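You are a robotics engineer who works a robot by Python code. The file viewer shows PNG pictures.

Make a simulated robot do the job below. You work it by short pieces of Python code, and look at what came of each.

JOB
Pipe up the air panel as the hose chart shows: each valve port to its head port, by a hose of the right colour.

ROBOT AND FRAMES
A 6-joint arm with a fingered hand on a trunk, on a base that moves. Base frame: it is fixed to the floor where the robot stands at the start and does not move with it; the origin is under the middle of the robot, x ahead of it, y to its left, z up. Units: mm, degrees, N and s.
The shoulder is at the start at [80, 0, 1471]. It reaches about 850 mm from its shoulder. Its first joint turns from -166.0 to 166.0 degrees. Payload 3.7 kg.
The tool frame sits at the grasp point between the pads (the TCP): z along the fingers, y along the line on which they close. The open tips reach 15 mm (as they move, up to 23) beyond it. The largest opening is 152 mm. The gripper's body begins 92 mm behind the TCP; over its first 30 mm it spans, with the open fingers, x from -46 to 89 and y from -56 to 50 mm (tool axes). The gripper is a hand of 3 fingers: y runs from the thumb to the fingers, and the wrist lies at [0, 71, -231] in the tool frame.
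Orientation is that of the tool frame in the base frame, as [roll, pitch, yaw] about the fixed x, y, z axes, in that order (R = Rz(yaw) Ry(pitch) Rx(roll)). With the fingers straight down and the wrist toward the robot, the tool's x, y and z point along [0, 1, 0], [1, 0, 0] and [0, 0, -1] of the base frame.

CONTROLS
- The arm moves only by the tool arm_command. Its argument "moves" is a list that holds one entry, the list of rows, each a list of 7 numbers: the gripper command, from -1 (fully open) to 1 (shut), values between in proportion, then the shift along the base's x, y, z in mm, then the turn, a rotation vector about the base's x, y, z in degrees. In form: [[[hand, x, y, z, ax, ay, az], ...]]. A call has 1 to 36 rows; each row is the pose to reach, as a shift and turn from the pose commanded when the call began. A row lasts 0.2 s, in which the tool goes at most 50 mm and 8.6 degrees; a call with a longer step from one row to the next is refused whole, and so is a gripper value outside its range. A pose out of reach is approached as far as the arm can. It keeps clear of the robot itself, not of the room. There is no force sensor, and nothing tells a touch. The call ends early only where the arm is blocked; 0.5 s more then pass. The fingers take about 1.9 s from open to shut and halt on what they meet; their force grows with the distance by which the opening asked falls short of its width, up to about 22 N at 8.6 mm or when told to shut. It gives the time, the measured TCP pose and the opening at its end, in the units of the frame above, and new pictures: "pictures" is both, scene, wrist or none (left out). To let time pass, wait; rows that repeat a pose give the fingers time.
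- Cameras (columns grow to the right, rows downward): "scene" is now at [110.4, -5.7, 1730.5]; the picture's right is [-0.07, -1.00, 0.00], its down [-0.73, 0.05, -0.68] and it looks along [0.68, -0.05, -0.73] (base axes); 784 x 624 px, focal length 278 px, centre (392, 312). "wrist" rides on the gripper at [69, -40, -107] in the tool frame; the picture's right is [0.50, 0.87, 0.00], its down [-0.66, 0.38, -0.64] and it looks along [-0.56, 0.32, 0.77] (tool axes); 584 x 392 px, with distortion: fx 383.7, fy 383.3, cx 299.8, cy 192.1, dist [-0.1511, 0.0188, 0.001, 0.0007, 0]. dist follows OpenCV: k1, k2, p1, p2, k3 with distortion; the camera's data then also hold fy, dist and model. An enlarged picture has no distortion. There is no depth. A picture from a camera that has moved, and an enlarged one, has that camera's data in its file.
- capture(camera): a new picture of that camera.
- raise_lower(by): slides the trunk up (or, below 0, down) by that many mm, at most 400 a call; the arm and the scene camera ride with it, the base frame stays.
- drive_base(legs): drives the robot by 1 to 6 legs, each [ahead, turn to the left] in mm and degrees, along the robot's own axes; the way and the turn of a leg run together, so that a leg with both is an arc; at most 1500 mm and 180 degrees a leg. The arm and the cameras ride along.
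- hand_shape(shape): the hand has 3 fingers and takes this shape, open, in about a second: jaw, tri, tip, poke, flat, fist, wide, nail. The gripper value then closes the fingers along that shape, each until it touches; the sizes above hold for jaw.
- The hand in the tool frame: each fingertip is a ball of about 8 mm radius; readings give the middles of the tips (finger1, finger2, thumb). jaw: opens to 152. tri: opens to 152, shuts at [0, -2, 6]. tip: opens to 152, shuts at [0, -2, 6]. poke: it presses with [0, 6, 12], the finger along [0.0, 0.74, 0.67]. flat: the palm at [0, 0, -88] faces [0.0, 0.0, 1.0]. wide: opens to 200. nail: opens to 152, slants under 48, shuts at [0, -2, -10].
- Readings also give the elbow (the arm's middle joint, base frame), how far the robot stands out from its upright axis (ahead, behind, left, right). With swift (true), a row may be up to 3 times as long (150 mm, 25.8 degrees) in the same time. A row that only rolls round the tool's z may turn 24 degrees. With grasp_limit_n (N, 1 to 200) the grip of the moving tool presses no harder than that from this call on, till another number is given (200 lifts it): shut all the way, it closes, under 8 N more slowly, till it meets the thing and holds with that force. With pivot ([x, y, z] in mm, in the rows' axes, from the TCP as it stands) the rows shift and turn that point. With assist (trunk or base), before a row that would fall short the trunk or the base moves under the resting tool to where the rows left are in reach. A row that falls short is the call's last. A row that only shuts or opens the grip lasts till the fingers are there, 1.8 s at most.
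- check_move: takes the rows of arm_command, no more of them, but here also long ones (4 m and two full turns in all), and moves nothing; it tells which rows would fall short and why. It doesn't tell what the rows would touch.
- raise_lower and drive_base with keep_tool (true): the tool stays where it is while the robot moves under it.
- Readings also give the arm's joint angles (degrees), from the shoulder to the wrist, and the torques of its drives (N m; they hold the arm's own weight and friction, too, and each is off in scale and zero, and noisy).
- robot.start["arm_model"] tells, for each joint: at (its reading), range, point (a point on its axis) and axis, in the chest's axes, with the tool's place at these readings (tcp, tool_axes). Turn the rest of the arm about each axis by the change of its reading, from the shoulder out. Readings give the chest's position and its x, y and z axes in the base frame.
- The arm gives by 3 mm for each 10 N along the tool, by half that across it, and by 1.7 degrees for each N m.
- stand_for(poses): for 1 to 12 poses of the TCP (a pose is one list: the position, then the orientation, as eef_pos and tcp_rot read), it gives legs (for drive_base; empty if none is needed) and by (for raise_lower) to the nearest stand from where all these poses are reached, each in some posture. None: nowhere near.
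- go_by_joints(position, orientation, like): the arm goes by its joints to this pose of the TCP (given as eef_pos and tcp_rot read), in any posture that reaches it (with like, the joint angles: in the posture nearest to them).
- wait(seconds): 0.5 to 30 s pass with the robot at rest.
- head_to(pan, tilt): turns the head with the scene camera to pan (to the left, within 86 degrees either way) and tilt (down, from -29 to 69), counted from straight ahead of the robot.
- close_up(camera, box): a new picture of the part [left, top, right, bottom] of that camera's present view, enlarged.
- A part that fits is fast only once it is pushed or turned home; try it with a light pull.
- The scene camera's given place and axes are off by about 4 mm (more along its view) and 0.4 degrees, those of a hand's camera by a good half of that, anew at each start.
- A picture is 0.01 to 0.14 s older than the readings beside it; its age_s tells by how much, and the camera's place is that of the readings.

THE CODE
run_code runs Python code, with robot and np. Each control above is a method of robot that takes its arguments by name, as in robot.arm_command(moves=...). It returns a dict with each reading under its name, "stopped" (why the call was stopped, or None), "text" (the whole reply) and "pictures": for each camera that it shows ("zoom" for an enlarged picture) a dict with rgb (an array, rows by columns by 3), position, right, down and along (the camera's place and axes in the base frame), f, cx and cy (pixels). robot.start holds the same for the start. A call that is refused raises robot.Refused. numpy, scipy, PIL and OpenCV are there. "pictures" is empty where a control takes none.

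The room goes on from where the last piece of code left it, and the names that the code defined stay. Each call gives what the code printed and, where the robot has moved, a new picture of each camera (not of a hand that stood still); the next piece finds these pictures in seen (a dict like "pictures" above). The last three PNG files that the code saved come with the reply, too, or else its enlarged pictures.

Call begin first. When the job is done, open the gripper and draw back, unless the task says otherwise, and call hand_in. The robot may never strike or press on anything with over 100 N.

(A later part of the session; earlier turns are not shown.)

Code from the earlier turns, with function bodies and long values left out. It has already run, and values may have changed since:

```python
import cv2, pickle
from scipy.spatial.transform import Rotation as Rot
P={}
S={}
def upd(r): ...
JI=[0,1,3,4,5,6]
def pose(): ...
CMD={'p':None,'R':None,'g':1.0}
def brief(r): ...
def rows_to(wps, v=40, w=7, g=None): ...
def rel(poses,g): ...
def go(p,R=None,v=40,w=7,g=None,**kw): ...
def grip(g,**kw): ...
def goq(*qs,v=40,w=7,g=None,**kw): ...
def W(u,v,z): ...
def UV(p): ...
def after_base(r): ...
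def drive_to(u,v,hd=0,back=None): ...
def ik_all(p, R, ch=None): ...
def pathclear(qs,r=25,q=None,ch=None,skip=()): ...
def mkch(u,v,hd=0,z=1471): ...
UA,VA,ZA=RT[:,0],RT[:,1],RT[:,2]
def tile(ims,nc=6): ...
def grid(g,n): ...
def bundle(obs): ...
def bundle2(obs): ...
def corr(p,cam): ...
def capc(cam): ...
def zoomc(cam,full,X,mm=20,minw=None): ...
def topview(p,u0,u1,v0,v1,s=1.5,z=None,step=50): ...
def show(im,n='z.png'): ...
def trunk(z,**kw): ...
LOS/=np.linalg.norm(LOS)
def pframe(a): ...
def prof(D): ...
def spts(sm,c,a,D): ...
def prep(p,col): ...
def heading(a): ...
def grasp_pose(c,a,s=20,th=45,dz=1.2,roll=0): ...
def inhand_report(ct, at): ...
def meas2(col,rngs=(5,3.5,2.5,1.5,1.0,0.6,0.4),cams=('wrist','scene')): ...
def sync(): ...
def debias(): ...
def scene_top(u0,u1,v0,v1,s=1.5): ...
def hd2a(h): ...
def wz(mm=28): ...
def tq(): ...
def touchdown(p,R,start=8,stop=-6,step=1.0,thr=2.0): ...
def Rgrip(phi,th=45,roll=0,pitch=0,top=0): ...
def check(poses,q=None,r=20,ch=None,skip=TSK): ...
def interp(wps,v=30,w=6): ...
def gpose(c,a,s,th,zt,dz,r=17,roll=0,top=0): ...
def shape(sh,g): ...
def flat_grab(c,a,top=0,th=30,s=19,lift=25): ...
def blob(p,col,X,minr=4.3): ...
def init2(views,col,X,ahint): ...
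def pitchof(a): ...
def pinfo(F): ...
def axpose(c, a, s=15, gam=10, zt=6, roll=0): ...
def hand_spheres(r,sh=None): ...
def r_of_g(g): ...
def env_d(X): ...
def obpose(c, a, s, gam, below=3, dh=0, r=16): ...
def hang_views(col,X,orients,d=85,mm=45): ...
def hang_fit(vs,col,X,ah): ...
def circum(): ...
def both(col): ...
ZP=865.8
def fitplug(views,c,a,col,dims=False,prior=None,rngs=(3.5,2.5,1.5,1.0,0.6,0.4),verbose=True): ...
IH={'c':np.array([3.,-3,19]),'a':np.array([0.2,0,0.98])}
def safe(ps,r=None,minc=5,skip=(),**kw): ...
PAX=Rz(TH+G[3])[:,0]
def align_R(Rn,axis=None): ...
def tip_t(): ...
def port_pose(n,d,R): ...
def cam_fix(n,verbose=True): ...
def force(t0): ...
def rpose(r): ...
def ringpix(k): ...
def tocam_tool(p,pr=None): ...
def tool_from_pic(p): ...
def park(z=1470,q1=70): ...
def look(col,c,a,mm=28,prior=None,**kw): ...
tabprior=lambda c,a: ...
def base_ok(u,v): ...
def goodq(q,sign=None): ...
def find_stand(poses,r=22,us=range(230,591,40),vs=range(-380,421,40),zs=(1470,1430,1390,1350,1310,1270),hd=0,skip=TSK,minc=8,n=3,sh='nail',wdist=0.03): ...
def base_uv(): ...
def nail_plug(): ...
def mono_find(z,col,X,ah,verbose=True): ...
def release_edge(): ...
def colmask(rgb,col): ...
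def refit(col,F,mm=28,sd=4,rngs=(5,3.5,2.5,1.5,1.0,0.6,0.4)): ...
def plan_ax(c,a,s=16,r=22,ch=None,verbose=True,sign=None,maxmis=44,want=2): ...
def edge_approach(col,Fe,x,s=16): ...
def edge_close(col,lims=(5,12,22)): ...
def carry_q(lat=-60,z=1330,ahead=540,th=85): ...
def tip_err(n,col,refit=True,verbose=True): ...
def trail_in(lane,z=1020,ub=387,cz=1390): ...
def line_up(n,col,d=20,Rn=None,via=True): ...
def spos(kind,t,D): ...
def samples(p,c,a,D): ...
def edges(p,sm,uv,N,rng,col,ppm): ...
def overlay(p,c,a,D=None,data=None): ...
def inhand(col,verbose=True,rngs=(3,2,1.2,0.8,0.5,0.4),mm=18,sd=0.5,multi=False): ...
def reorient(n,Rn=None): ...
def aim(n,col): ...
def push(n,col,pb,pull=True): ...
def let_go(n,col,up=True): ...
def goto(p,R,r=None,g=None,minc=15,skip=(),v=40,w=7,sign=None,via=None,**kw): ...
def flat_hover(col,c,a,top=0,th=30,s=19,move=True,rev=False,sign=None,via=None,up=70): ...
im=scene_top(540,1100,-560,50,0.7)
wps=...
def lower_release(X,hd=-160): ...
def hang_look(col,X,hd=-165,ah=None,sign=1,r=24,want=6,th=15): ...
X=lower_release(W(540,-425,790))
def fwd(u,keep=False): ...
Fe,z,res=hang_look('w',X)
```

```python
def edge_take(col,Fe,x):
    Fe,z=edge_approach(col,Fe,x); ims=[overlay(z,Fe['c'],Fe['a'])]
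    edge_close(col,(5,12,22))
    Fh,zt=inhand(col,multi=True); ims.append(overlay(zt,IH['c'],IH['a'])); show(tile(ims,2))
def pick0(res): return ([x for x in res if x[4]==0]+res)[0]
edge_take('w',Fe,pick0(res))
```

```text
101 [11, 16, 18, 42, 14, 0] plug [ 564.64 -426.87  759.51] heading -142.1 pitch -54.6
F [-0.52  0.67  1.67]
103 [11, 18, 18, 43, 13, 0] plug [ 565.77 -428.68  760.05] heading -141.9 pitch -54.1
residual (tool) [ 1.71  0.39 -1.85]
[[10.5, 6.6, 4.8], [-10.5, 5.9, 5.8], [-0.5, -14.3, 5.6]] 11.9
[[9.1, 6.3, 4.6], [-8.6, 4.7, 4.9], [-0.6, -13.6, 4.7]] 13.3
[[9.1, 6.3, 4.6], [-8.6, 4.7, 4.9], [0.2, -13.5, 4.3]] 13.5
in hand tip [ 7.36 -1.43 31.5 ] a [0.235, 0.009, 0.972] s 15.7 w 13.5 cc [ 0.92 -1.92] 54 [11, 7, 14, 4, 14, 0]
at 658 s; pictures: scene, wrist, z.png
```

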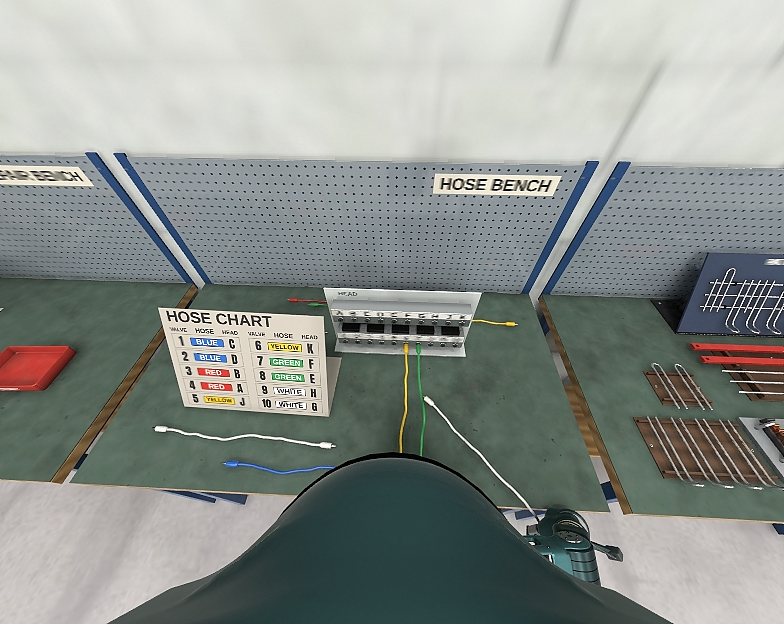

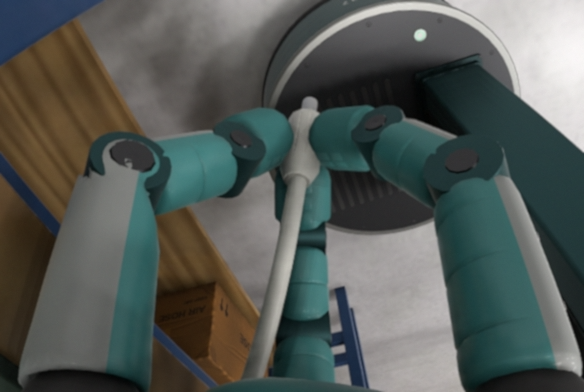

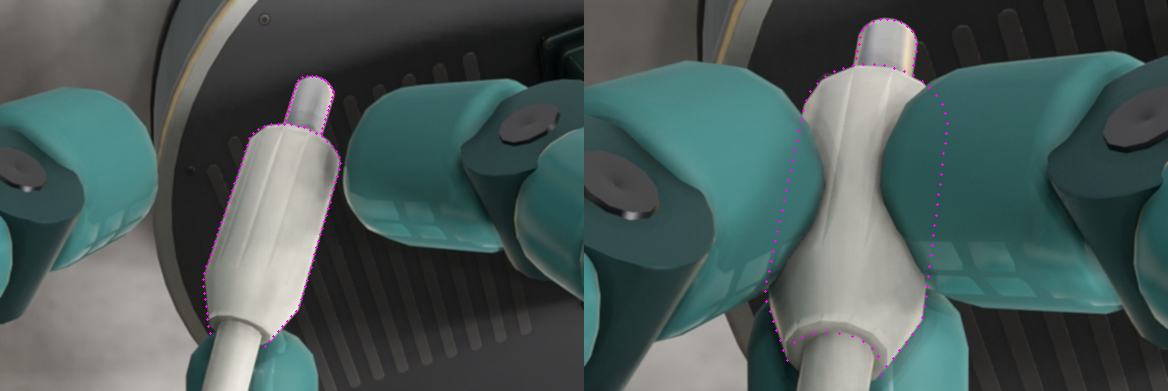

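```python
def lift_out():
    go(CMD['p']+[0,0,25]-UA*10,CMD['R'],v=10,quiet=True)
    z0=S['chest position'][2]; trunk(1470)
    go(CMD['p']+[0,0,max(10,1000-CMD['p'][2])],CMD['R'],v=20,quiet=True)
    fwd(280)
    qc=carry_q(ahead=560,th=90,lat=-160); goq(qc,v=25,w=6,quiet=True); debias()
    fwd(0); upd(robot.wait(seconds=2))
lift_out()
trail_in(-275)
e,zt=line_up('b10','w'); show(overlay(zt,IH['c'],IH['a']))
```

```text
base uv [277.38 -70.49] hd 2.5 stop None chest z 1471.4 out [268.0, 268.0, 304.0, 469.0]
base uv [ -1.15 -74.63] hd 2.1 stop None chest z 1471.0 out [576.0, 268.0, 304.0, 304.0]
base uv [381.02 -65.7 ] hd 1.1 stop None chest z 1388.9 out [568.0, 268.0, 304.0, 343.0]
in hand tip [ 2.93 -0.28 31.83] a [0.072, 0.037, 0.997] s 15.0 w 12.6 cc [ 1.84 -0.18] 38 [10, 1, 12, 2, 12, 0]
in hand tip [ 2.28 -0.43 31.95] a [0.046, 0.031, 0.998] s 15.0 w 12.2 cc [ 1.84 -0.18] 41 [6, 0, 13, 2, 14, 0]
rings ['b10', 'b9'] tip - port [-19.6   -0.38   0.38] heading -0.6 pitch -1.6
at 695 s; pictures: scene, wrist, z.png
```

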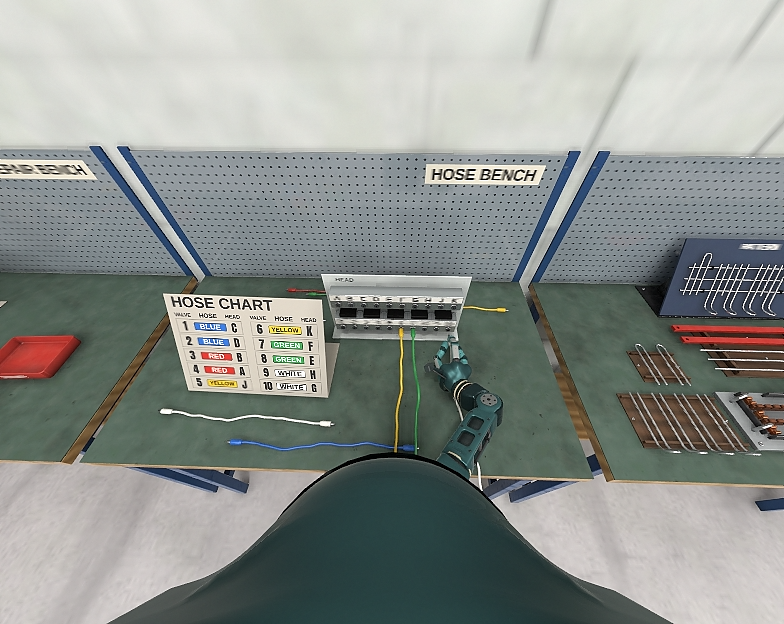

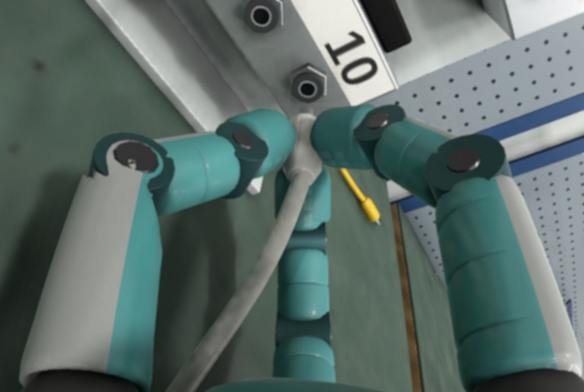

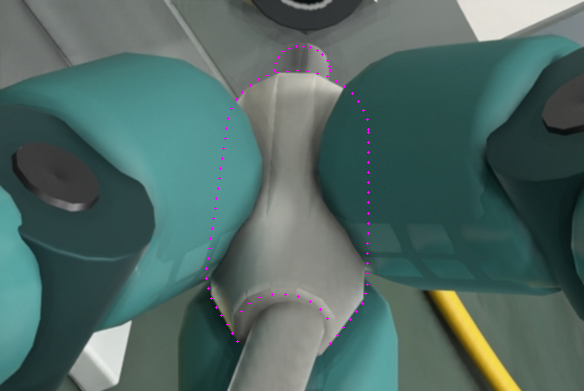

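```python
def plug_in(n,col,up=True):
    reorient(n); pb=aim(n,col); im0=wz(22)['rgb']
    ok,im=push(n,col,pb); print('SEATED' if ok else 'FAILED')
    ims=[im0,im]
    if ok: ims.append(let_go(n,col,up))
    show(tile([cv2.resize(i,None,fx=0.6,fy=0.6,interpolation=cv2.INTER_AREA) for i in ims],3)); return ok
if plug_in('b10','w'): park()
```

```text
rings ['b10', 'b9'] tip - port [-10.72   0.35  -0.5 ] heading 0.2 pitch 0.2
rings ['b10', 'b9'] tip - port [-10.76   0.15   0.2 ] heading 0.0 pitch 0.3
entry [(0, np.float64(-1.9)), (3, np.float64(-5.6)), (6, np.float64(-4.9))] tip [4.   0.03 0.01] F [-4.88  0.36  0.52]
push [(10, np.float64(-9.9)), (13, np.float64(-16.2)), (16, np.float64(-18.4)), (19, np.float64(-24.5))] tip [ 6.97  0.63 -0.62]
pull F [-1.59  2.13  0.6 ] tip [ 6.71  0.4  -0.26]
FAILED
at 712 s; pictures: scene, wrist, z.png
```

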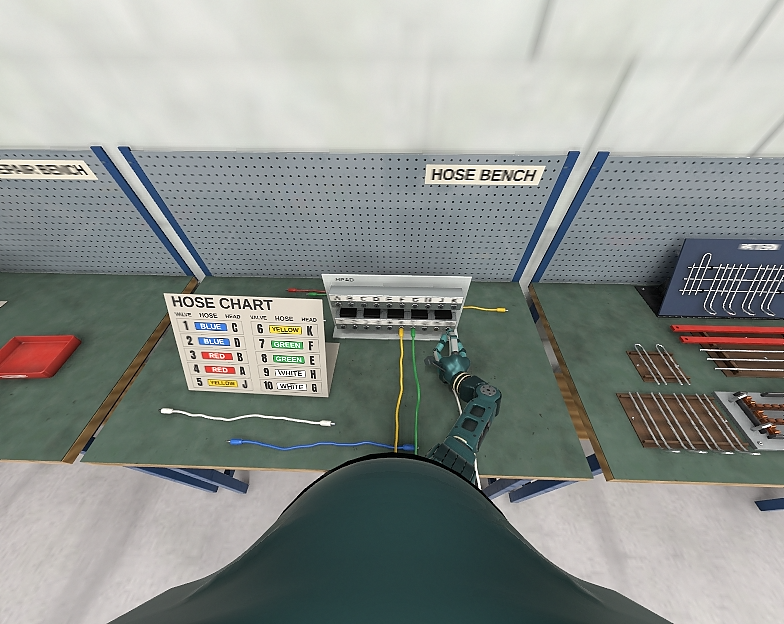

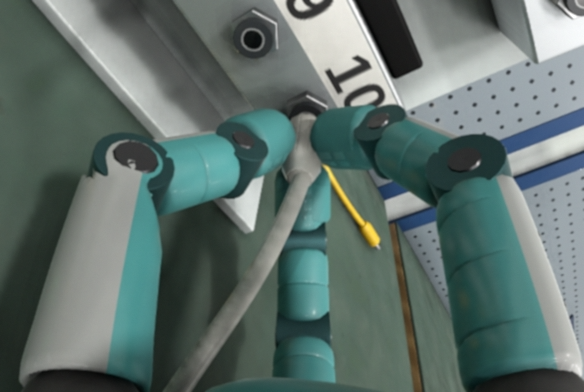

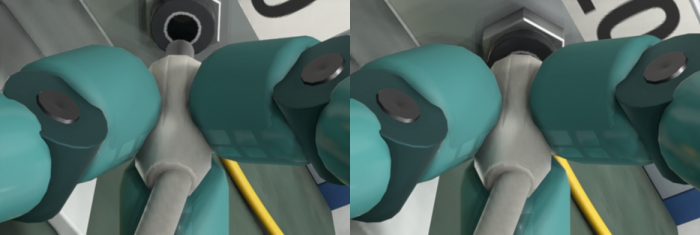

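```python
def push_home(n,col,pb,t0,d0=10,fmax=42):
    R=CMD['R']; log=[]; d=d0; seated=0
    while d<=42:
        go(pb+PAX*d,R,v=2,quiet=True); Fo=force(t0); dep=None
        if d>=16:
            e,_,ks=tip_err(n,col,refit=False,verbose=False); dep=round(float(e@PAX),1)
        log.append((d,round(float(Fo[0])),dep))
        if dep is not None and dep>10.3:
            seated+=1
            if seated>=2 and Fo[0]<-17: break
        if Fo[0]<-fmax: break
        d+=3
    print('push',log)
    go(pb+PAX*12,R,v=4,quiet=True); go(pb+PAX*7,R,v=3,quiet=True); Fo=force(t0); e2,_,ks=tip_err(n,col,refit=False,verbose=False); print('pull F',Fo,'tip',UV(e2))
    go(pb+PAX*12,R,v=3,quiet=True); im=wz(22)['rgb']
    return bool(e2@PAX>9.8),im
def push(n,col,pb):
    R=CMD['R']; go(pb-PAX*6,R,v=3,quiet=True); go(pb-PAX*3,R,v=3,quiet=True); t0=np.array(S['joint torques']); log=[]; LAST.update(pb=pb,t0=t0)
    for d in(0,3,6):
        go(pb+PAX*d,R,v=1.5,quiet=True); Fo=force(t0); log.append((d,round(float(Fo[0]),1)))
        if Fo[0]<-9.5: break
    e,_,ks=tip_err(n,col,refit=False,verbose=False); print('entry',log,'tip',UV(e),'F',Fo)
    if e@PAX<2.0:
        im=wz(22)['rgb']; go(pb-PAX*11,R,v=3,quiet=True); print('NOT ENTERED'); return False,im
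    return push_home(n,col,pb,t0)
LAST={}
pb=CMD['p']-PAX*12
go(pb+PAX*4,CMD['R'],v=3,quiet=True); go(pb+PAX*7,CMD['R'],v=3,quiet=True); t0=np.array(S['joint torques'])
ok,im=push_home('b10','w',pb,t0,16); print(ok); show(im)
```

```text
!! stopped/off None 13.717908768951467 0.3545116595899747
t: 716.7
eef_pos: [951.0, -410.2, 920.0]
tcp_rot: [95.9, -60.1, 74.8]
grip_width: 13.3
shape: tri
fingertips: [[10.6, 6.7, 3.6], [-8.8, 4.8, 5.0], [-0.3, -11.5, 4.6]]
joint angles: [36.8, 22.1, 0.0, 48.4, 74.5, -67.3, -34.8]
joint torques: [-4.77, 18.4, 0.2, 6.65, 1.41, 1.01, 0.11]
elbow: [557.5, -262.8, 1086.1]
joints allow a turn about the tool's z of: [20.0, -110.0]
trunk travel left (down, up): [-750.0, 90.0]
robot x, y, heading: [362.8, -133.4, -9.3]
stands out: [639.0, 268.0, 304.0, 304.0]
chest position: [358.9, -132.8, 1389.7]
chest axes: [[0.9874, -0.158, 0.0045], [0.158, 0.9874, -0.0001], [-0.0044, 0.0008, 1.0]]
head pan, tilt: [-0.1, 50.0]
Traceback (most recent call last):
  File "code106", line 30, in <module>
    ok,im=push_home('b10','w',pb,t0,16); print(ok); show(im)
          ~~~~~~~~~^^^^^^^^^^^^^^^^^^^^
  File "code106", line 5, in push_home
    go(pb+PAX*d,R,v=2,quiet=True); Fo=force(t0); dep=None
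    ~~^^^^^^^^^^^^^^^^^^^^^^^^^^^
  File "code7", line 37, in go
    def go(p,R=None,v=40,w=7,g=None,**kw): return run(rows_to([(p,R)],v,w),g,**kw)
                                                  ~~~^^^^^^^^^^^^^^^^^^^^^^^^^^^^^
  File "code7", line 34, in run
    print('!! stopped/off',r['stopped'],ep,er); print(r['text']); sync(); raise RuntimeError('move ended short')
                                                                          ^^^^^^^^^^^^^^^^^^^^^^^^^^^^^^^^^^^^^^
RuntimeError: move ended short
at 717 s; pictures: scene, wrist, 1160_zoom.png, 1163_zoom.png, 1164_zoom.png
```

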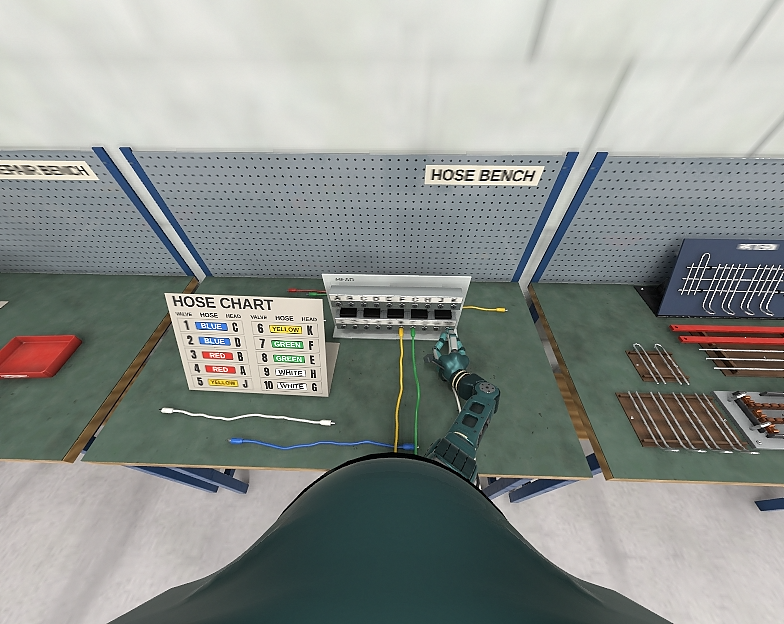

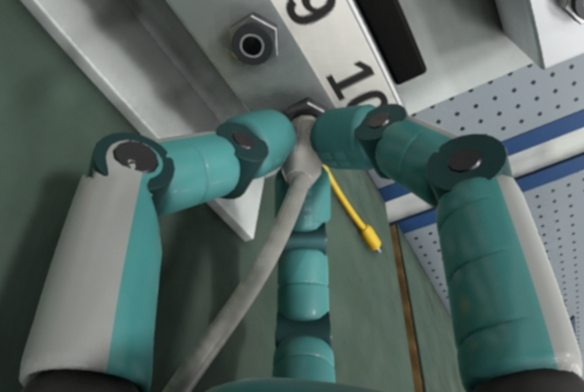

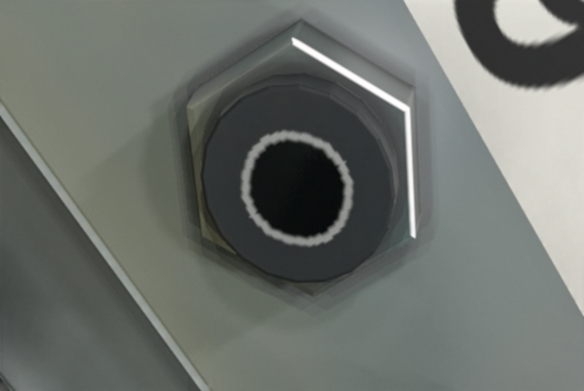

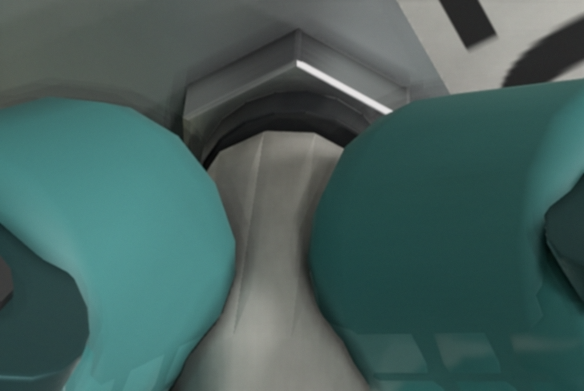

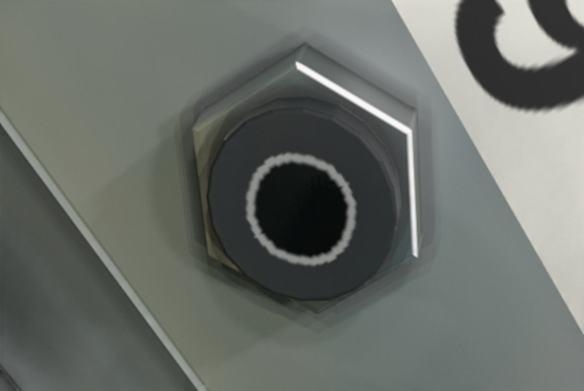

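```python
def run(poses,g=None,quiet=False,tol=12,**kw):
    if g is not None: CMD['g']=g
    r=None
    while poses:
        n=0
        for p,R in poses[:36]:
            if np.degrees(Rot.from_matrix(R@CMD['R'].T).magnitude())>170: break
            n+=1
        ch,poses=poses[:n],poses[n:]
        r=upd(robot.arm_command(moves=[rel(ch,CMD['g'])],**kw))
        CMD['p'],CMD['R']=ch[-1]
        pp,RR=pose(); ep=np.linalg.norm(pp-CMD['p']); er=np.degrees(Rot.from_matrix(RR@CMD['R'].T).magnitude())
        if r['stopped'] or 'out of reach' in r['text']:
            print('!! stopped',r['stopped'],ep,er); print(r['text']); sync(); raise RuntimeError('move ended short')
        if ep>max(tol,TOL[0]) or er>6:
            print('!! deflected',UV(pp-CMD['p']),er); raise RuntimeError('deflected')
    if not quiet: brief(r)
    return r
TOL=[12]
print('dist along',(pose()[0]-pb)@PAX, 'F',force(t0))
CMD['p']=pb+PAX*25
e,_,ks=tip_err('b10','w',refit=False)
TOL[0]=28
ok,im=push_home('b10','w',pb,t0,25); TOL[0]=12; print(ok); show(im)
```

```text
dist along 11.300418085694702 F [-24.58  -3.25   1.46]
rings ['b9'] tip - port [12.01  0.72 -0.55] heading 0.1 pitch 0.2
push [(25, -21, 12.0), (28, -29, 12.2)]
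pull F [ 9.53 -3.65 -0.56] tip [ 9.69  0.7  -0.05]
False
at 720 s; pictures: scene, wrist, z.png
```

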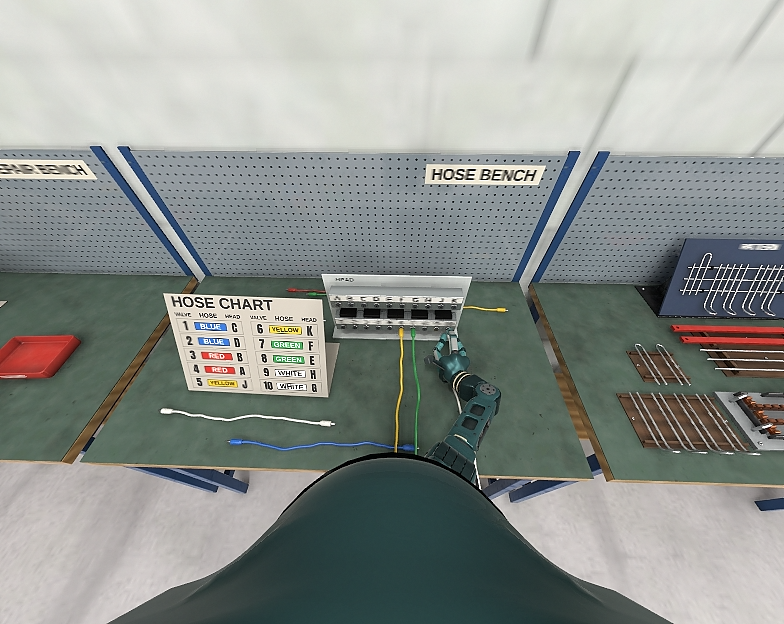

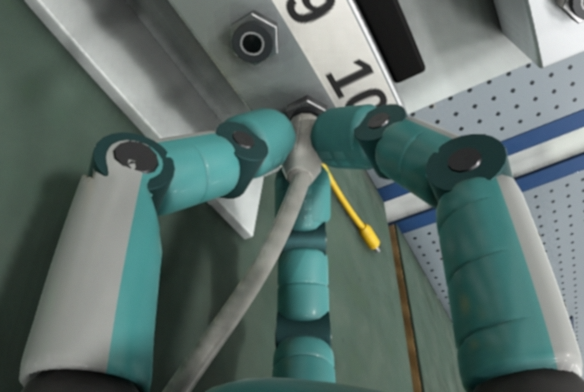

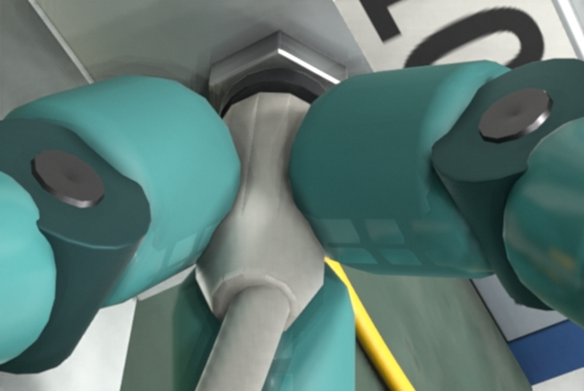

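```python
def push_home(n,col,pb,t0,d0=10,fmax=42):
    R=CMD['R']; log=[]; d=d0; seated=0; TOL[0]=30
    while d<=42:
        go(pb+PAX*d,R,v=2,quiet=True); Fo=force(t0); dep=None
        if d>=13:
            e,_,ks=tip_err(n,col,refit=False,verbose=False); dep=round(float(e@PAX),1)
        log.append((d,round(float(Fo[0])),dep))
        if dep is not None and dep>10.8:
            seated+=1
            if seated>=2 and Fo[0]<-17: break
        if Fo[0]<-fmax: break
        d+=3
    print('push',log); dep0=dep
    go(pb+PAX*12,R,v=4,quiet=True); go(pb+PAX*7,R,v=3,quiet=True); Fo=force(t0); e2,_,ks=tip_err(n,col,refit=False,verbose=False); print('pull F',Fo,'tip',UV(e2))
    go(pb+PAX*12,R,v=3,quiet=True); im=wz(22)['rgb']; TOL[0]=12
    return bool(dep0>10.8 and e2@PAX>8.8 and Fo[0]>1.5),im
im=let_go('b10','w'); park()
z=zoomc('scene',capc('scene'),W(1020,-160,921),55,minw=60); show(z['rgb'])
```

```text
at 731 s; pictures: scene, wrist, z.png
```

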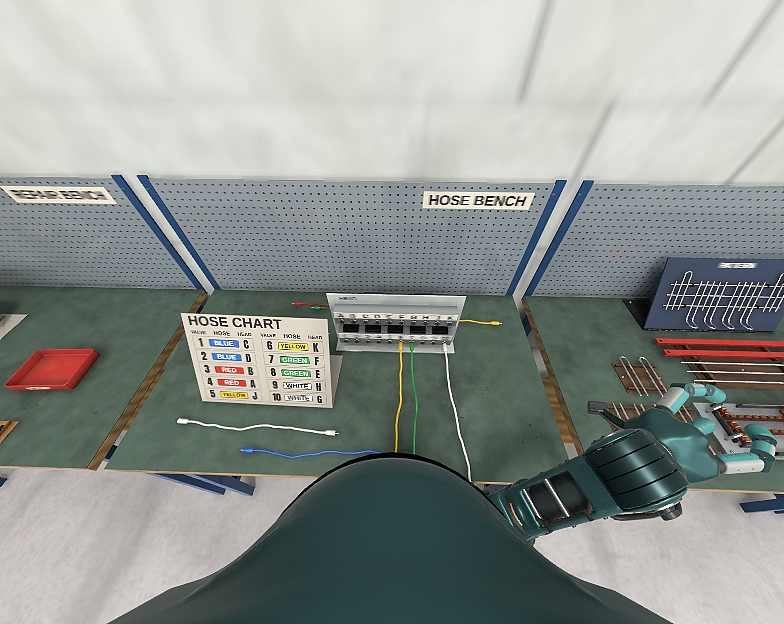

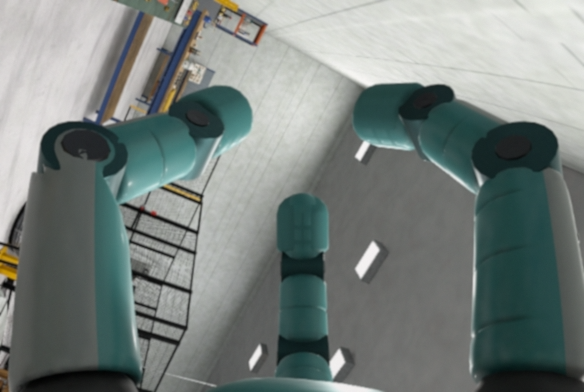

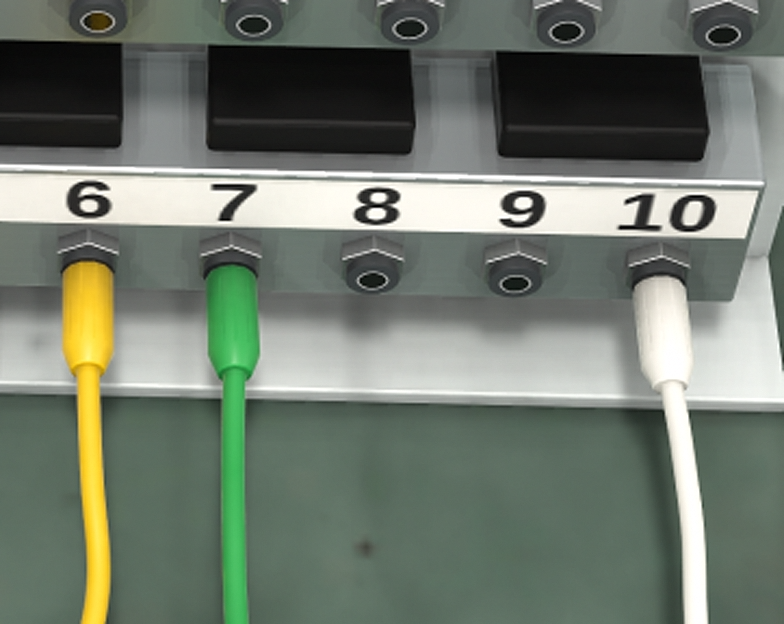

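```python
c0,a0=W(745,112,ZP),hd2a(-93)
for top in(0,1,2):
    print(top); st=find_stand([gpose(c0,a0,19,30,-10,3,top=top)],vs=(),us=range(230,591,25),n=2)
LAY=[(W(985,-440,1370),Rgrip(-35,88)),(W(850,-445,1325),Rgrip(-50,85)),(W(710,-450,1230),Rgrip(-85,70)),(W(590,-450,1100),Rgrip(-120,45)),(W(530,-445,960),Rgrip(-150,25)),(W(520,-445,862),Rgrip(-160,20))]
for bu in(350,400,440):
  for z in(1470,1400):
    ch=mkch(bu,-66,1,z); qs=[q for q in ik_all(*LAY[0],ch) if goodq(q)]
    print(bu,z,qs and check(interp(LAY),qs[0],ch=ch))
show(scene_top(630,830,-150,650,1.2))
```

```text
0
(480, -66, 1470) 16.0 [[-65, 1, 86, -34, -81, -148]] (14.8, 'j2', 'chart')
(455, -66, 1470) 15.5 [[-61, 3, 84, -34, -79, -151]] (14.8, 'j2', 'chart')
1
(380, -66, 1470) 11.5 [[-37, 30, 43, 17, -104, 79]] (14.7, 'j2', 'chart')
(381, -66, 1470) 11.3 [[-37, 29, 44, 17, -104, 79]] (14.7, 'j2', 'chart')
2
350 1470 {'q': [71, 5, 83, 3, -55, 143], 'margin': 11.6, 'err': 0.0, 'clear': (57.2, 'j2', 'table'), 'jump': 6.1}
350 1400 {'q': [71, 5, 99, 2, -70, 144], 'margin': 5.7, 'err': 0.0, 'clear': (57.2, 'j2', 'table'), 'jump': 6.4}
400 1470 {'q': [80, 3, 86, 9, -56, 133], 'margin': 4.8, 'err': 0.0, 'clear': (57.2, 'j2', 'table'), 'jump': 6.1}
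400 1400 {'q': [80, 3, 101, 7, -71, 135], 'margin': 0.0, 'err': 4.5, 'clear': (57.2, 'j2', 'table'), 'jump': 5.8}
440 1470 {'q': [87, 2, 87, 13, -57, 124], 'margin': 0.4, 'err': 0.0, 'clear': (57.2, 'j2', 'table'), 'jump': 6.1}
440 1400 {'q': [87, 2, 103, 12, -72, 128], 'margin': 0.0, 'err': 34.2, 'clear': (57.2, 'j2', 'table'), 'jump': 5.4}
at 731 s; pictures: z.png
```

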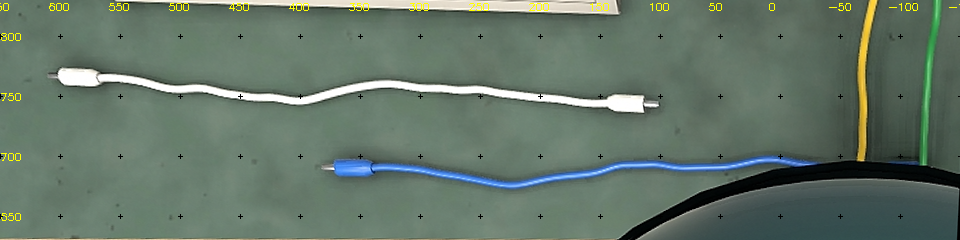

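```python
def LAYt(top,hds=(-35,-50,-85,-120,-150,-160),ths=(88,85,70,45,25,20)):
    return [(w[0],Rgrip(h,t,top=top)) for w,h,t in zip(LAY,hds,ths)]
for z in(1470,1400):
  ch=mkch(381,-66,1,z)
  for hds,ths in [((-35,-50,-85,-120,-150,-160),(88,85,70,45,25,20)),((-20,-30,-50,-70,-100,-120),(88,85,70,45,20,10)),((-35,-50,-85,-120,-150,-160),(88,80,50,20,0,0))]:
    L=LAYt(1,hds,ths)
    for q in ik_all(*L[0],ch):
        if abs(q[0])<100: print(z,hds,np.round(q[JI]),check(interp(L),q,ch=ch))
print(find_stand([gpose(c0,a0,19,30,-10,3)+(1,)],n=3))
show(np.zeros((8,8,3),np.uint8))
```

```text
1470 (-35, -50, -85, -120, -150, -160) [ 29.  38. 106. -41. -83. -43.] {'q': [75, 29, 48, 0, -110, 32], 'margin': 0.0, 'err': 192.4, 'clear': (57.2, 'j2', 'table'), 'jump': 9.7}
1470 (-20, -30, -50, -70, -100, -120) [ 37.  37. 109. -20. -78. -56.] {'q': [75, 24, 57, -16, -113, -13], 'margin': 0.0, 'err': 49.9, 'clear': (57.3, 'j2', 'table'), 'jump': 11.6}
1470 (-35, -50, -85, -120, -150, -160) [ 29.  38. 106. -41. -83. -43.] {'q': [85, 32, 42, 11, -112, 17], 'margin': 0.0, 'err': 364.2, 'clear': (73.4, 'j2', 'table'), 'jump': 25.8}
1400 (-35, -50, -85, -120, -150, -160) [ 29.  47. 107. -41. -91. -50.] {'q': [75, 25, 71, 0, -115, 32], 'margin': 0.0, 'err': 306.2, 'clear': (52.0, 'j2', 'table'), 'jump': 16.2}
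1400 (-20, -30, -50, -70, -100, -120) [ 37.  46. 110. -19. -88. -59.] {'q': [75, 22, 78, -20, -115, -19], 'margin': 0.0, 'err': 126.3, 'clear': (51.8, 'j2', 'table'), 'jump': 9.0}
1400 (-35, -50, -85, -120, -150, -160) [ 29.  47. 107. -41. -91. -50.] {'q': [85, 28, 68, 14, -115, 22], 'margin': 0.0, 'err': 484.0, 'clear': (77.7, 'j2', 'table'), 'jump': 43.3}
(310, 180, 1390) 11.1 [[-5, 0, 104, -11, -72, 149]] (14.8, 'j2', 'chart')
(310, 180, 1350) 11.0 [[-5, 2, 112, -11, -81, 147]] (14.8, 'j2', 'chart')
(310, 180, 1310) 10.8 [[-5, 4, 118, -10, -89, 146]] (14.8, 'j2', 'chart')
[(310, 180, 1390), (310, 180, 1350), (310, 180, 1310)]
at 731 s; pictures: z.png
```

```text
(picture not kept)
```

```python
fwd(200); drive_to(310,180,0,back=False); trunk(1390); shape('nail',0.55)
Ft,z=flat_hover('w',c0,a0,sign=1,up=90); im1=overlay(z,Ft['c'],Ft['a']); assert Ft['n']>50
p,R=flat_grab(Ft['c'],Ft['a'])
show(im1)
```

```text
base uv [205.07 -70.34] hd 1.3 stop None chest z 1468.9 out [303.0, 268.0, 304.0, 500.0]
[[0, 65.95802568268897], [271.44025913541054, 0], [0, -67.258025682689]]
base uv [317.33 178.82] hd -1.6 stop None chest z 1468.9 out [299.0, 268.0, 304.0, 500.0]
fit inl 112 / 117 [10, 25, 17, 46, 14, 0] rms 0.1 
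plug [743.7  113.13 865.75] -92.7
touch at 1.0 dtq -3.2 meas dz 1.1
held 14.6 [[11.2, 5.7, -11.2], [-14.1, 7.3, -11.2], [0.5, -16.3, -9.8]]
at 759 s; pictures: scene, wrist, z.png
```

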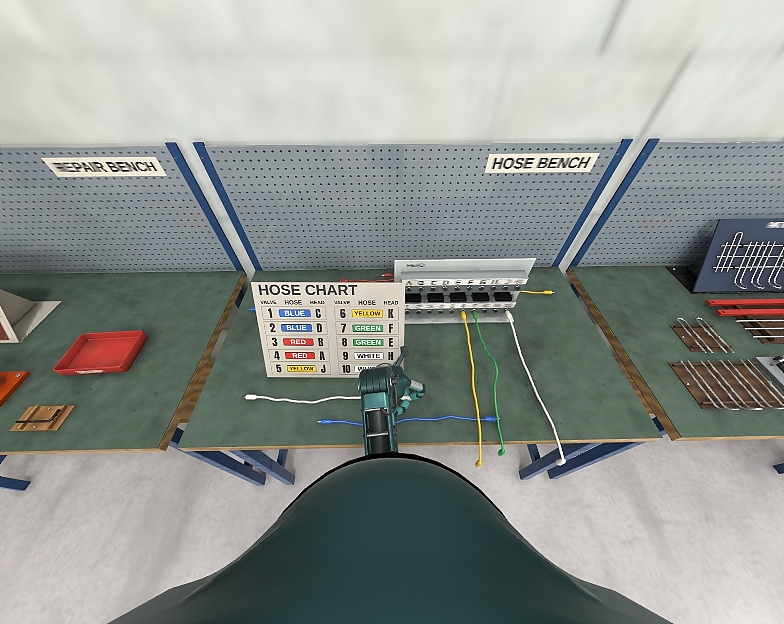

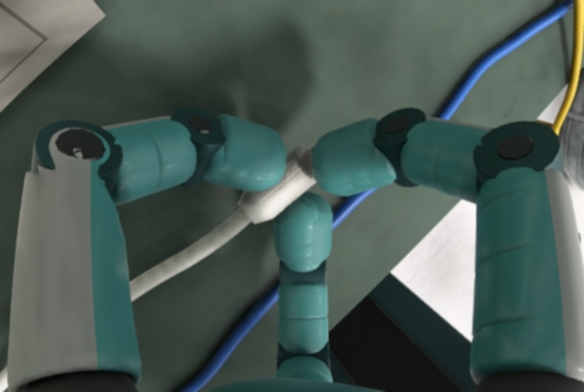

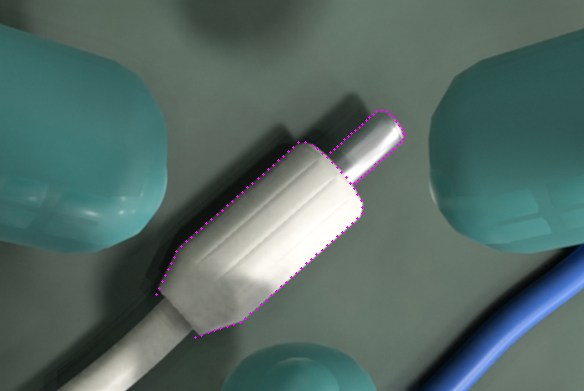

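```python
go(CMD['p']+[0,0,130],CMD['R'],v=20,quiet=True); trunk(1470)
fwd(220)
qc=carry_q(ahead=560,th=88,lat=-60,z=1385); print(qc,pathclear([qc],16)); goq(qc,v=20,w=5,quiet=True); debias(); print(S['grip_width'])
fwd(-30); drive_to(-30,-66,0,back=False); print(S['grip_width'])
```

```text
base uv [216.88 183.26] hd -1.3 stop None chest z 1466.8 out [527.0, 268.0, 304.0, 304.0]
[  25.93   27.47    0.    140.1    59.16 -104.24   55.99] (208.5, 'j3', 'chart')
14.5
base uv [-28.72 191.36] hd -1.6 stop None chest z 1466.2 out [559.0, 268.0, 304.0, 304.0]
[[0, -88.68587489494293], [257.3631965525978, 0], [0, 90.28587489494294]]
base uv [-24.8  -74.81] hd -3.2 stop None chest z 1465.1 out [559.0, 268.0, 304.0, 304.0]
12.3
at 782 s; pictures: scene, wrist
```

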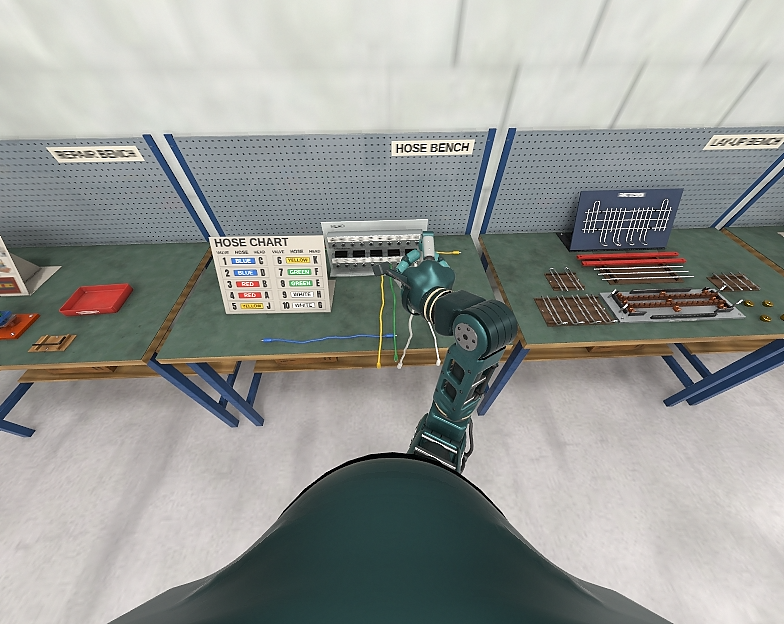

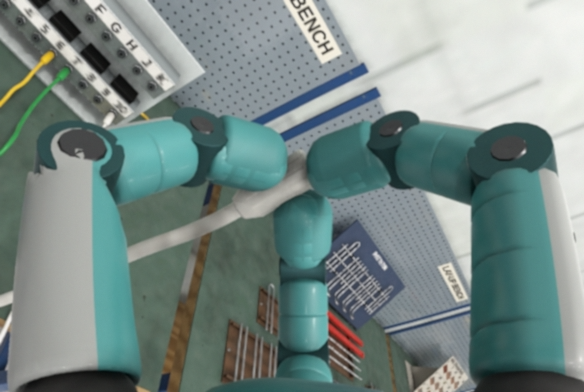

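```python
after_base(robot.drive_base(legs=[[0,3.5]])); (u,v),h=base_uv()
safe(rows_to([(W(u+615,-440,1385),Rgrip(-35,88))],v=15,w=4),quiet=True); upd(robot.wait(seconds=3)); print(S['grip_width'])
fwd(370); upd(robot.wait(seconds=3)); print(S['grip_width'])
def lay_right():
    safe(rows_to(LAY,v=18,w=5),quiet=True); print(S['grip_width'],S['fingertips'])
    return scene_top(540,1100,-560,50,0.8)
show(lay_right())
```

```text
base uv [-22.61 -72.37] hd 0.6 stop None chest z 1465.1 out [560.0, 268.0, 304.0, 304.0]
11.8
base uv [357.92 -72.78] hd 0.6 stop None chest z 1466.7 out [635.0, 268.0, 304.0, 404.0]
12.2
11.4 [[9.2, 5.1, -11.9], [-12.5, 7.6, -10.3], [0.0, -14.5, -9.6]]
at 812 s; pictures: scene, wrist, z.png
```

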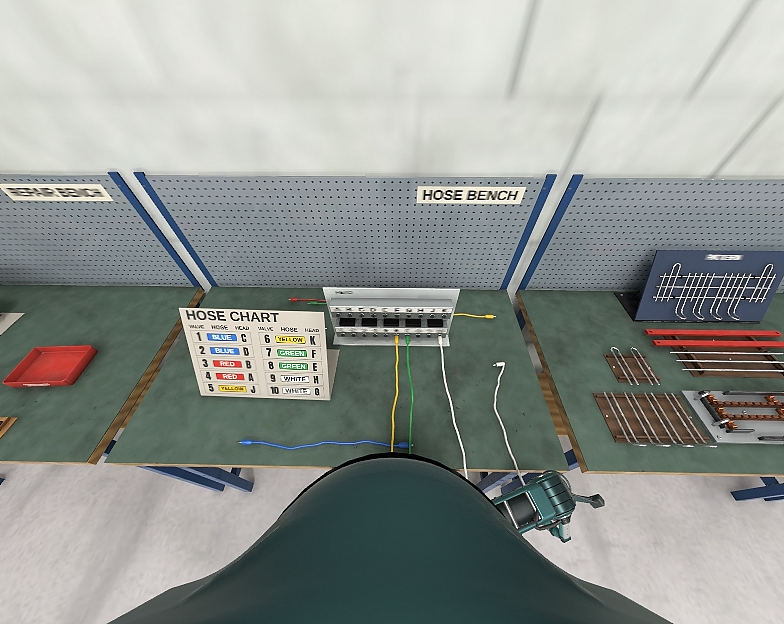

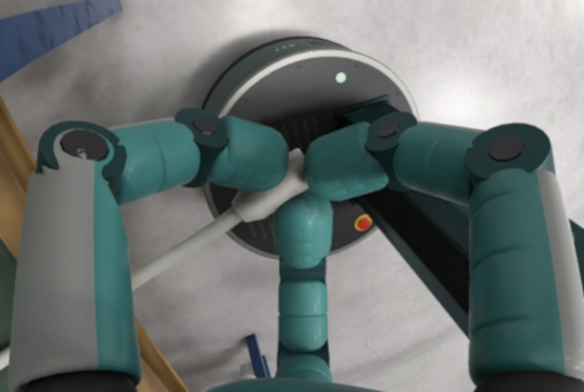

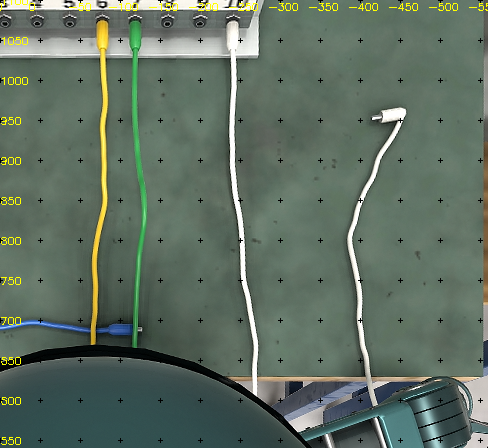

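```python
trunk(1400,keep_tool=True)
X=lower_release(W(545,-435,800)); fwd(440,keep=True)
Fe,z,res=hang_look('w',X); show(overlay(z,Fe['c'],Fe['a']))
```

```text
base uv [438.94 -74.39] hd 0.6 stop None chest z 1402.6 out [268.0, 268.0, 304.0, 470.0]
83 [12, 2, 20, 31, 14, 0] plug [ 545.22 -408.69  751.4 ] heading 175.2 pitch -56.5
78 [12, 4, 16, 30, 14, 0] plug [ 544.73 -406.63  748.58] heading 174.1 pitch -56.7
cost,dh,el,mis,off,clear [21.9, 0, 75, 18, 3, 7.1] [ 78.  -1.  85.  -6. -50. 167.]
cost,dh,el,mis,off,clear [23.3, 0, 80, 23, 0, 13.7] [ 81.  -2.  86.   2. -49. 162.]
cost,dh,el,mis,off,clear [23.6, 5, 75, 18, 3, 6.1] [ 78.  -1.  86.  -1. -50. 159.]
at 827 s; pictures: scene, wrist, z.png
```

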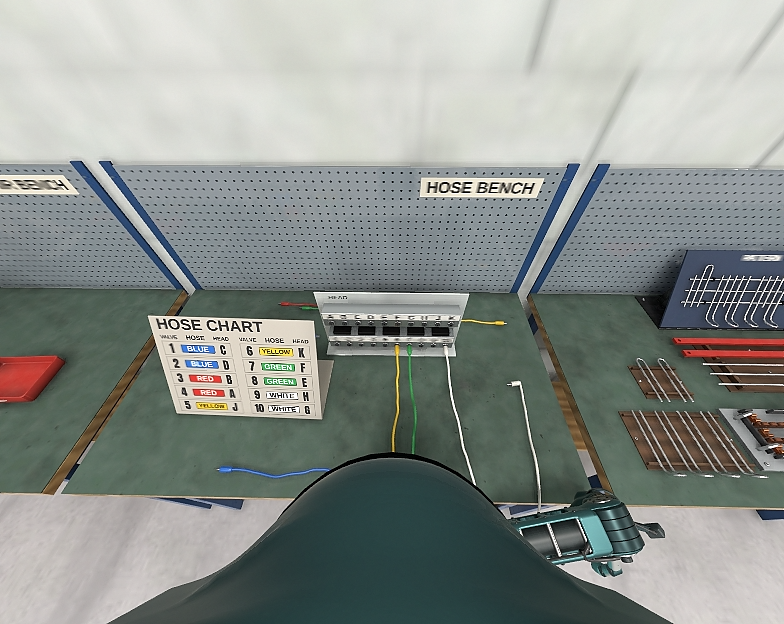

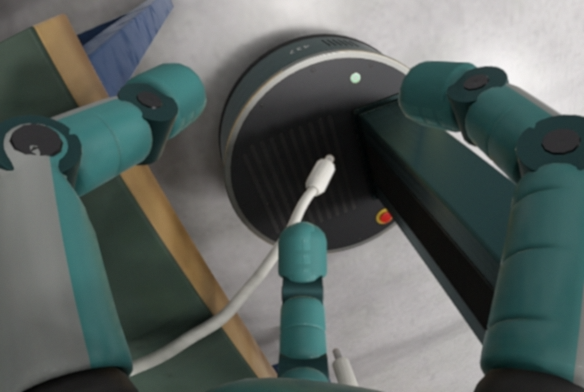

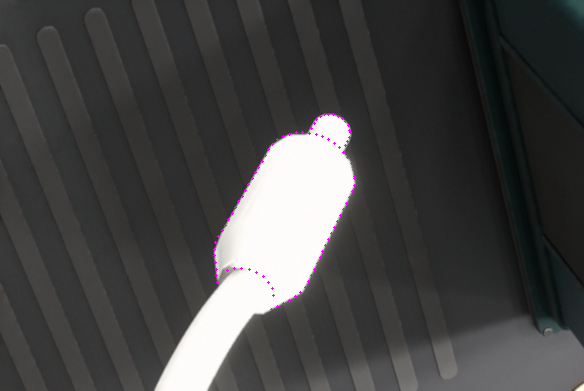

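```python
edge_take('w',Fe,pick0(res)); assert 9<S['grip_width']<16 and IH['a'][2]>0.9
lift_out(); trail_in(-212)
e,zt=line_up('b9','w'); show(overlay(zt,IH['c'],IH['a']))
```

```text
97 [12, 8, 19, 36, 15, 1] plug [ 543.46 -406.    749.29] heading 174.9 pitch -56.8
F [-1.14  2.07  2.33]
38 [4, 0, 6, 11, 15, 1] plug [ 541.18 -407.73  748.69] heading 164.3 pitch -50.9
residual (tool) [ 3.13 -1.06  1.32]
[[13.0, 6.5, 6.1], [-10.6, 5.3, 6.5], [0.3, -14.1, 6.0]] 10.6
[[11.9, 6.9, 6.0], [-10.6, 5.9, 6.5], [1.1, -11.9, 5.9]] 10.6
[[11.3, 6.6, 4.6], [-9.6, 5.3, 6.4], [-0.4, -10.9, 5.5]] 10.6
in hand tip [ 5.65  2.83 28.27] a [0.216, 0.117, 0.969] s 11.5 w 10.6 cc [1.18 0.71] 46 [9, 3, 9, 9, 11, 0]
base uv [285.51 -72.14] hd 1.0 stop None chest z 1470.3 out [268.0, 268.0, 304.0, 433.0]
base uv [ -4.03 -80.55] hd 0.8 stop None chest z 1470.3 out [575.0, 268.0, 304.0, 304.0]
base uv [392.25 -70.96] hd 0.6 stop None chest z 1391.1 out [572.0, 268.0, 304.0, 304.0]
in hand tip [ 3.66  1.6  28.27] a [0.117, 0.063, 0.991] s 11.3 w 10.4 cc [1.19 0.49] 42 [11, 1, 3, 7, 14, 0]
in hand tip [ 3.52  2.11 28.13] a [0.111, 0.085, 0.99] s 11.2 w 10.1 cc [1.19 0.49] 42 [5, 0, 10, 7, 14, 0]
rings ['b9', 'b8'] tip - port [-18.54  -0.4    1.49] heading -1.2 pitch 0.4
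at 872 s; pictures: scene, wrist, z.png
```

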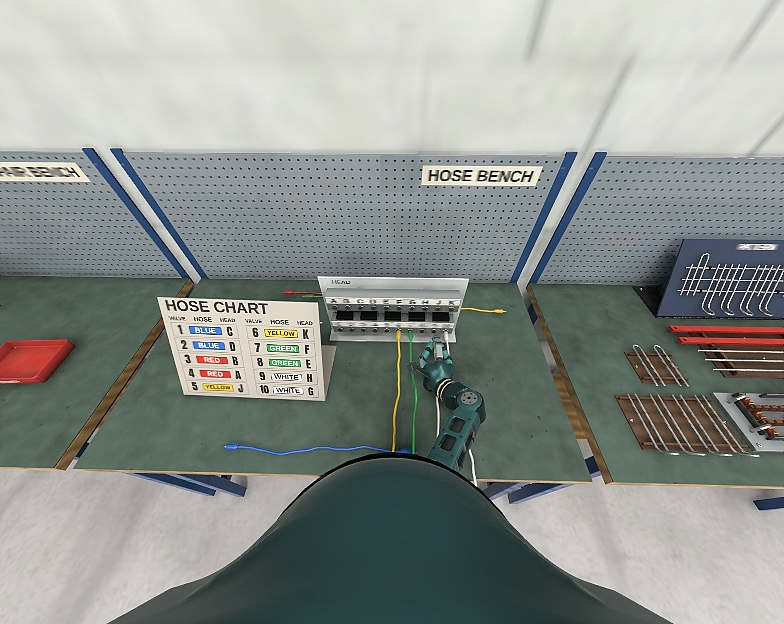

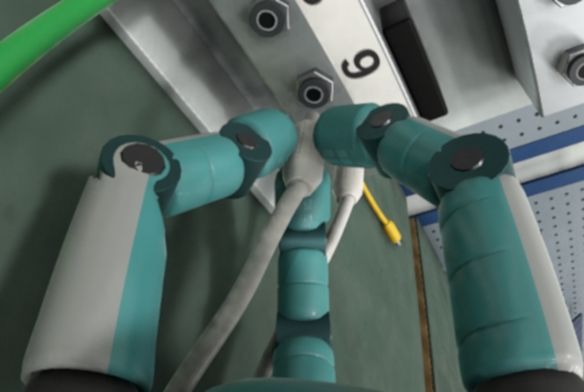

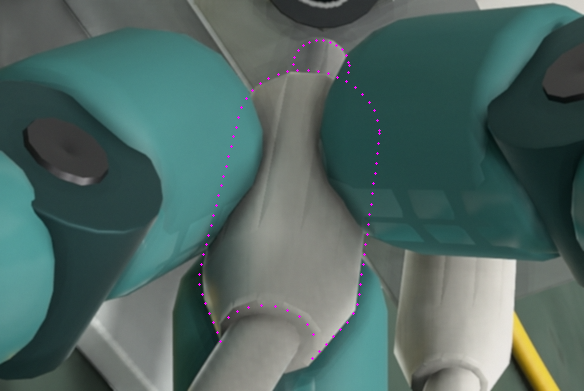

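```python
if plug_in('b9','w'): park()
```

```text
rings ['b9', 'b8'] tip - port [-11.67  -0.85  -0.97] heading -0.3 pitch 0.3
rings ['b9', 'b8'] tip - port [-11.03  -0.93  -0.12] heading -0.2 pitch 0.3
entry [(0, 1.1), (3, -1.9), (6, -4.2)] tip [ 2.85 -0.14  0.19] F [-4.18 -0.07  0.41]
push [(10, -4, None), (13, -8, 5.2), (16, -12, 7.3), (19, -11, 11.9), (22, -16, 12.2), (25, -22, 12.7)]
pull F [11.44 -1.23  0.29] tip [11.68  0.67  0.25]
SEATED
at 902 s; pictures: scene, wrist, z.png
```

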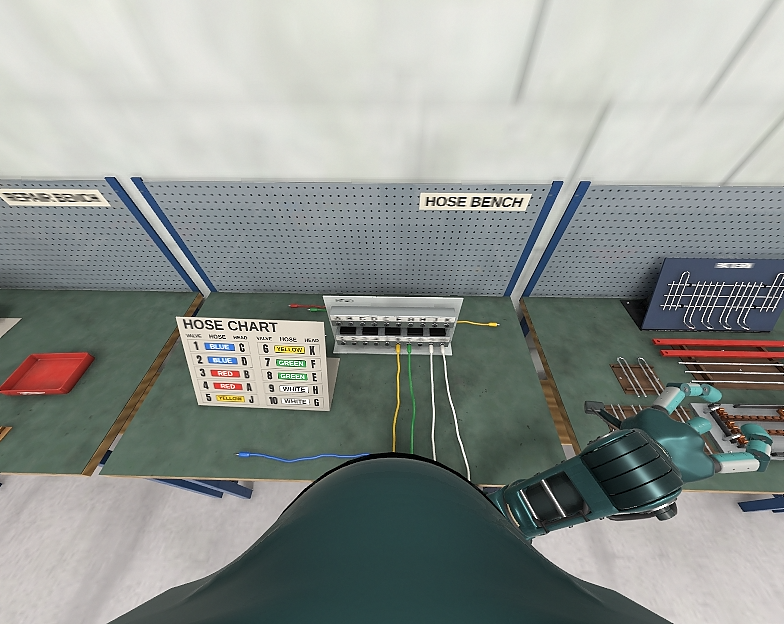

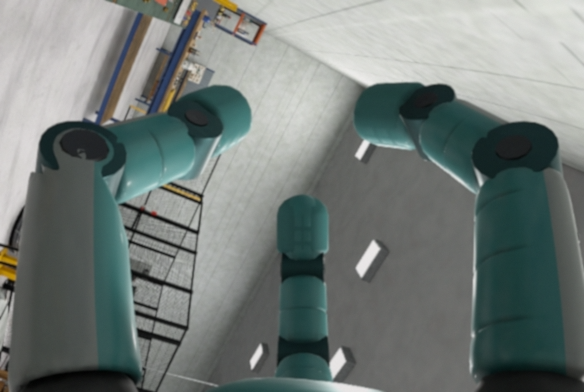

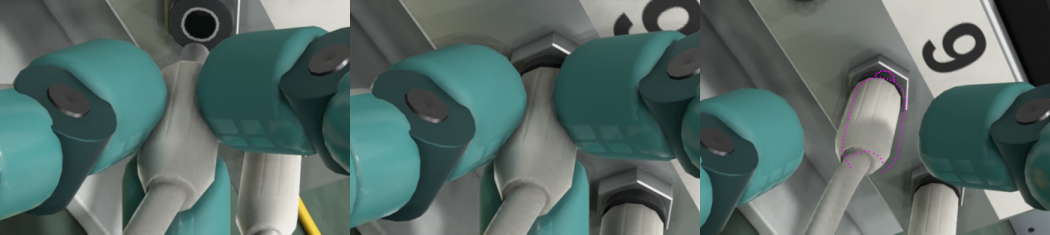

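```python
a_=topview(corr(P['wb2'],'wrist'),1060,1350,-520,260,1.3,z=ZP); b_=topview(corr(P['wb1'],'wrist'),1020,1350,-50,730,1.3,z=ZP)
show(tile([a_,b_],1))
```

```text
at 902 s; pictures: z.png
```

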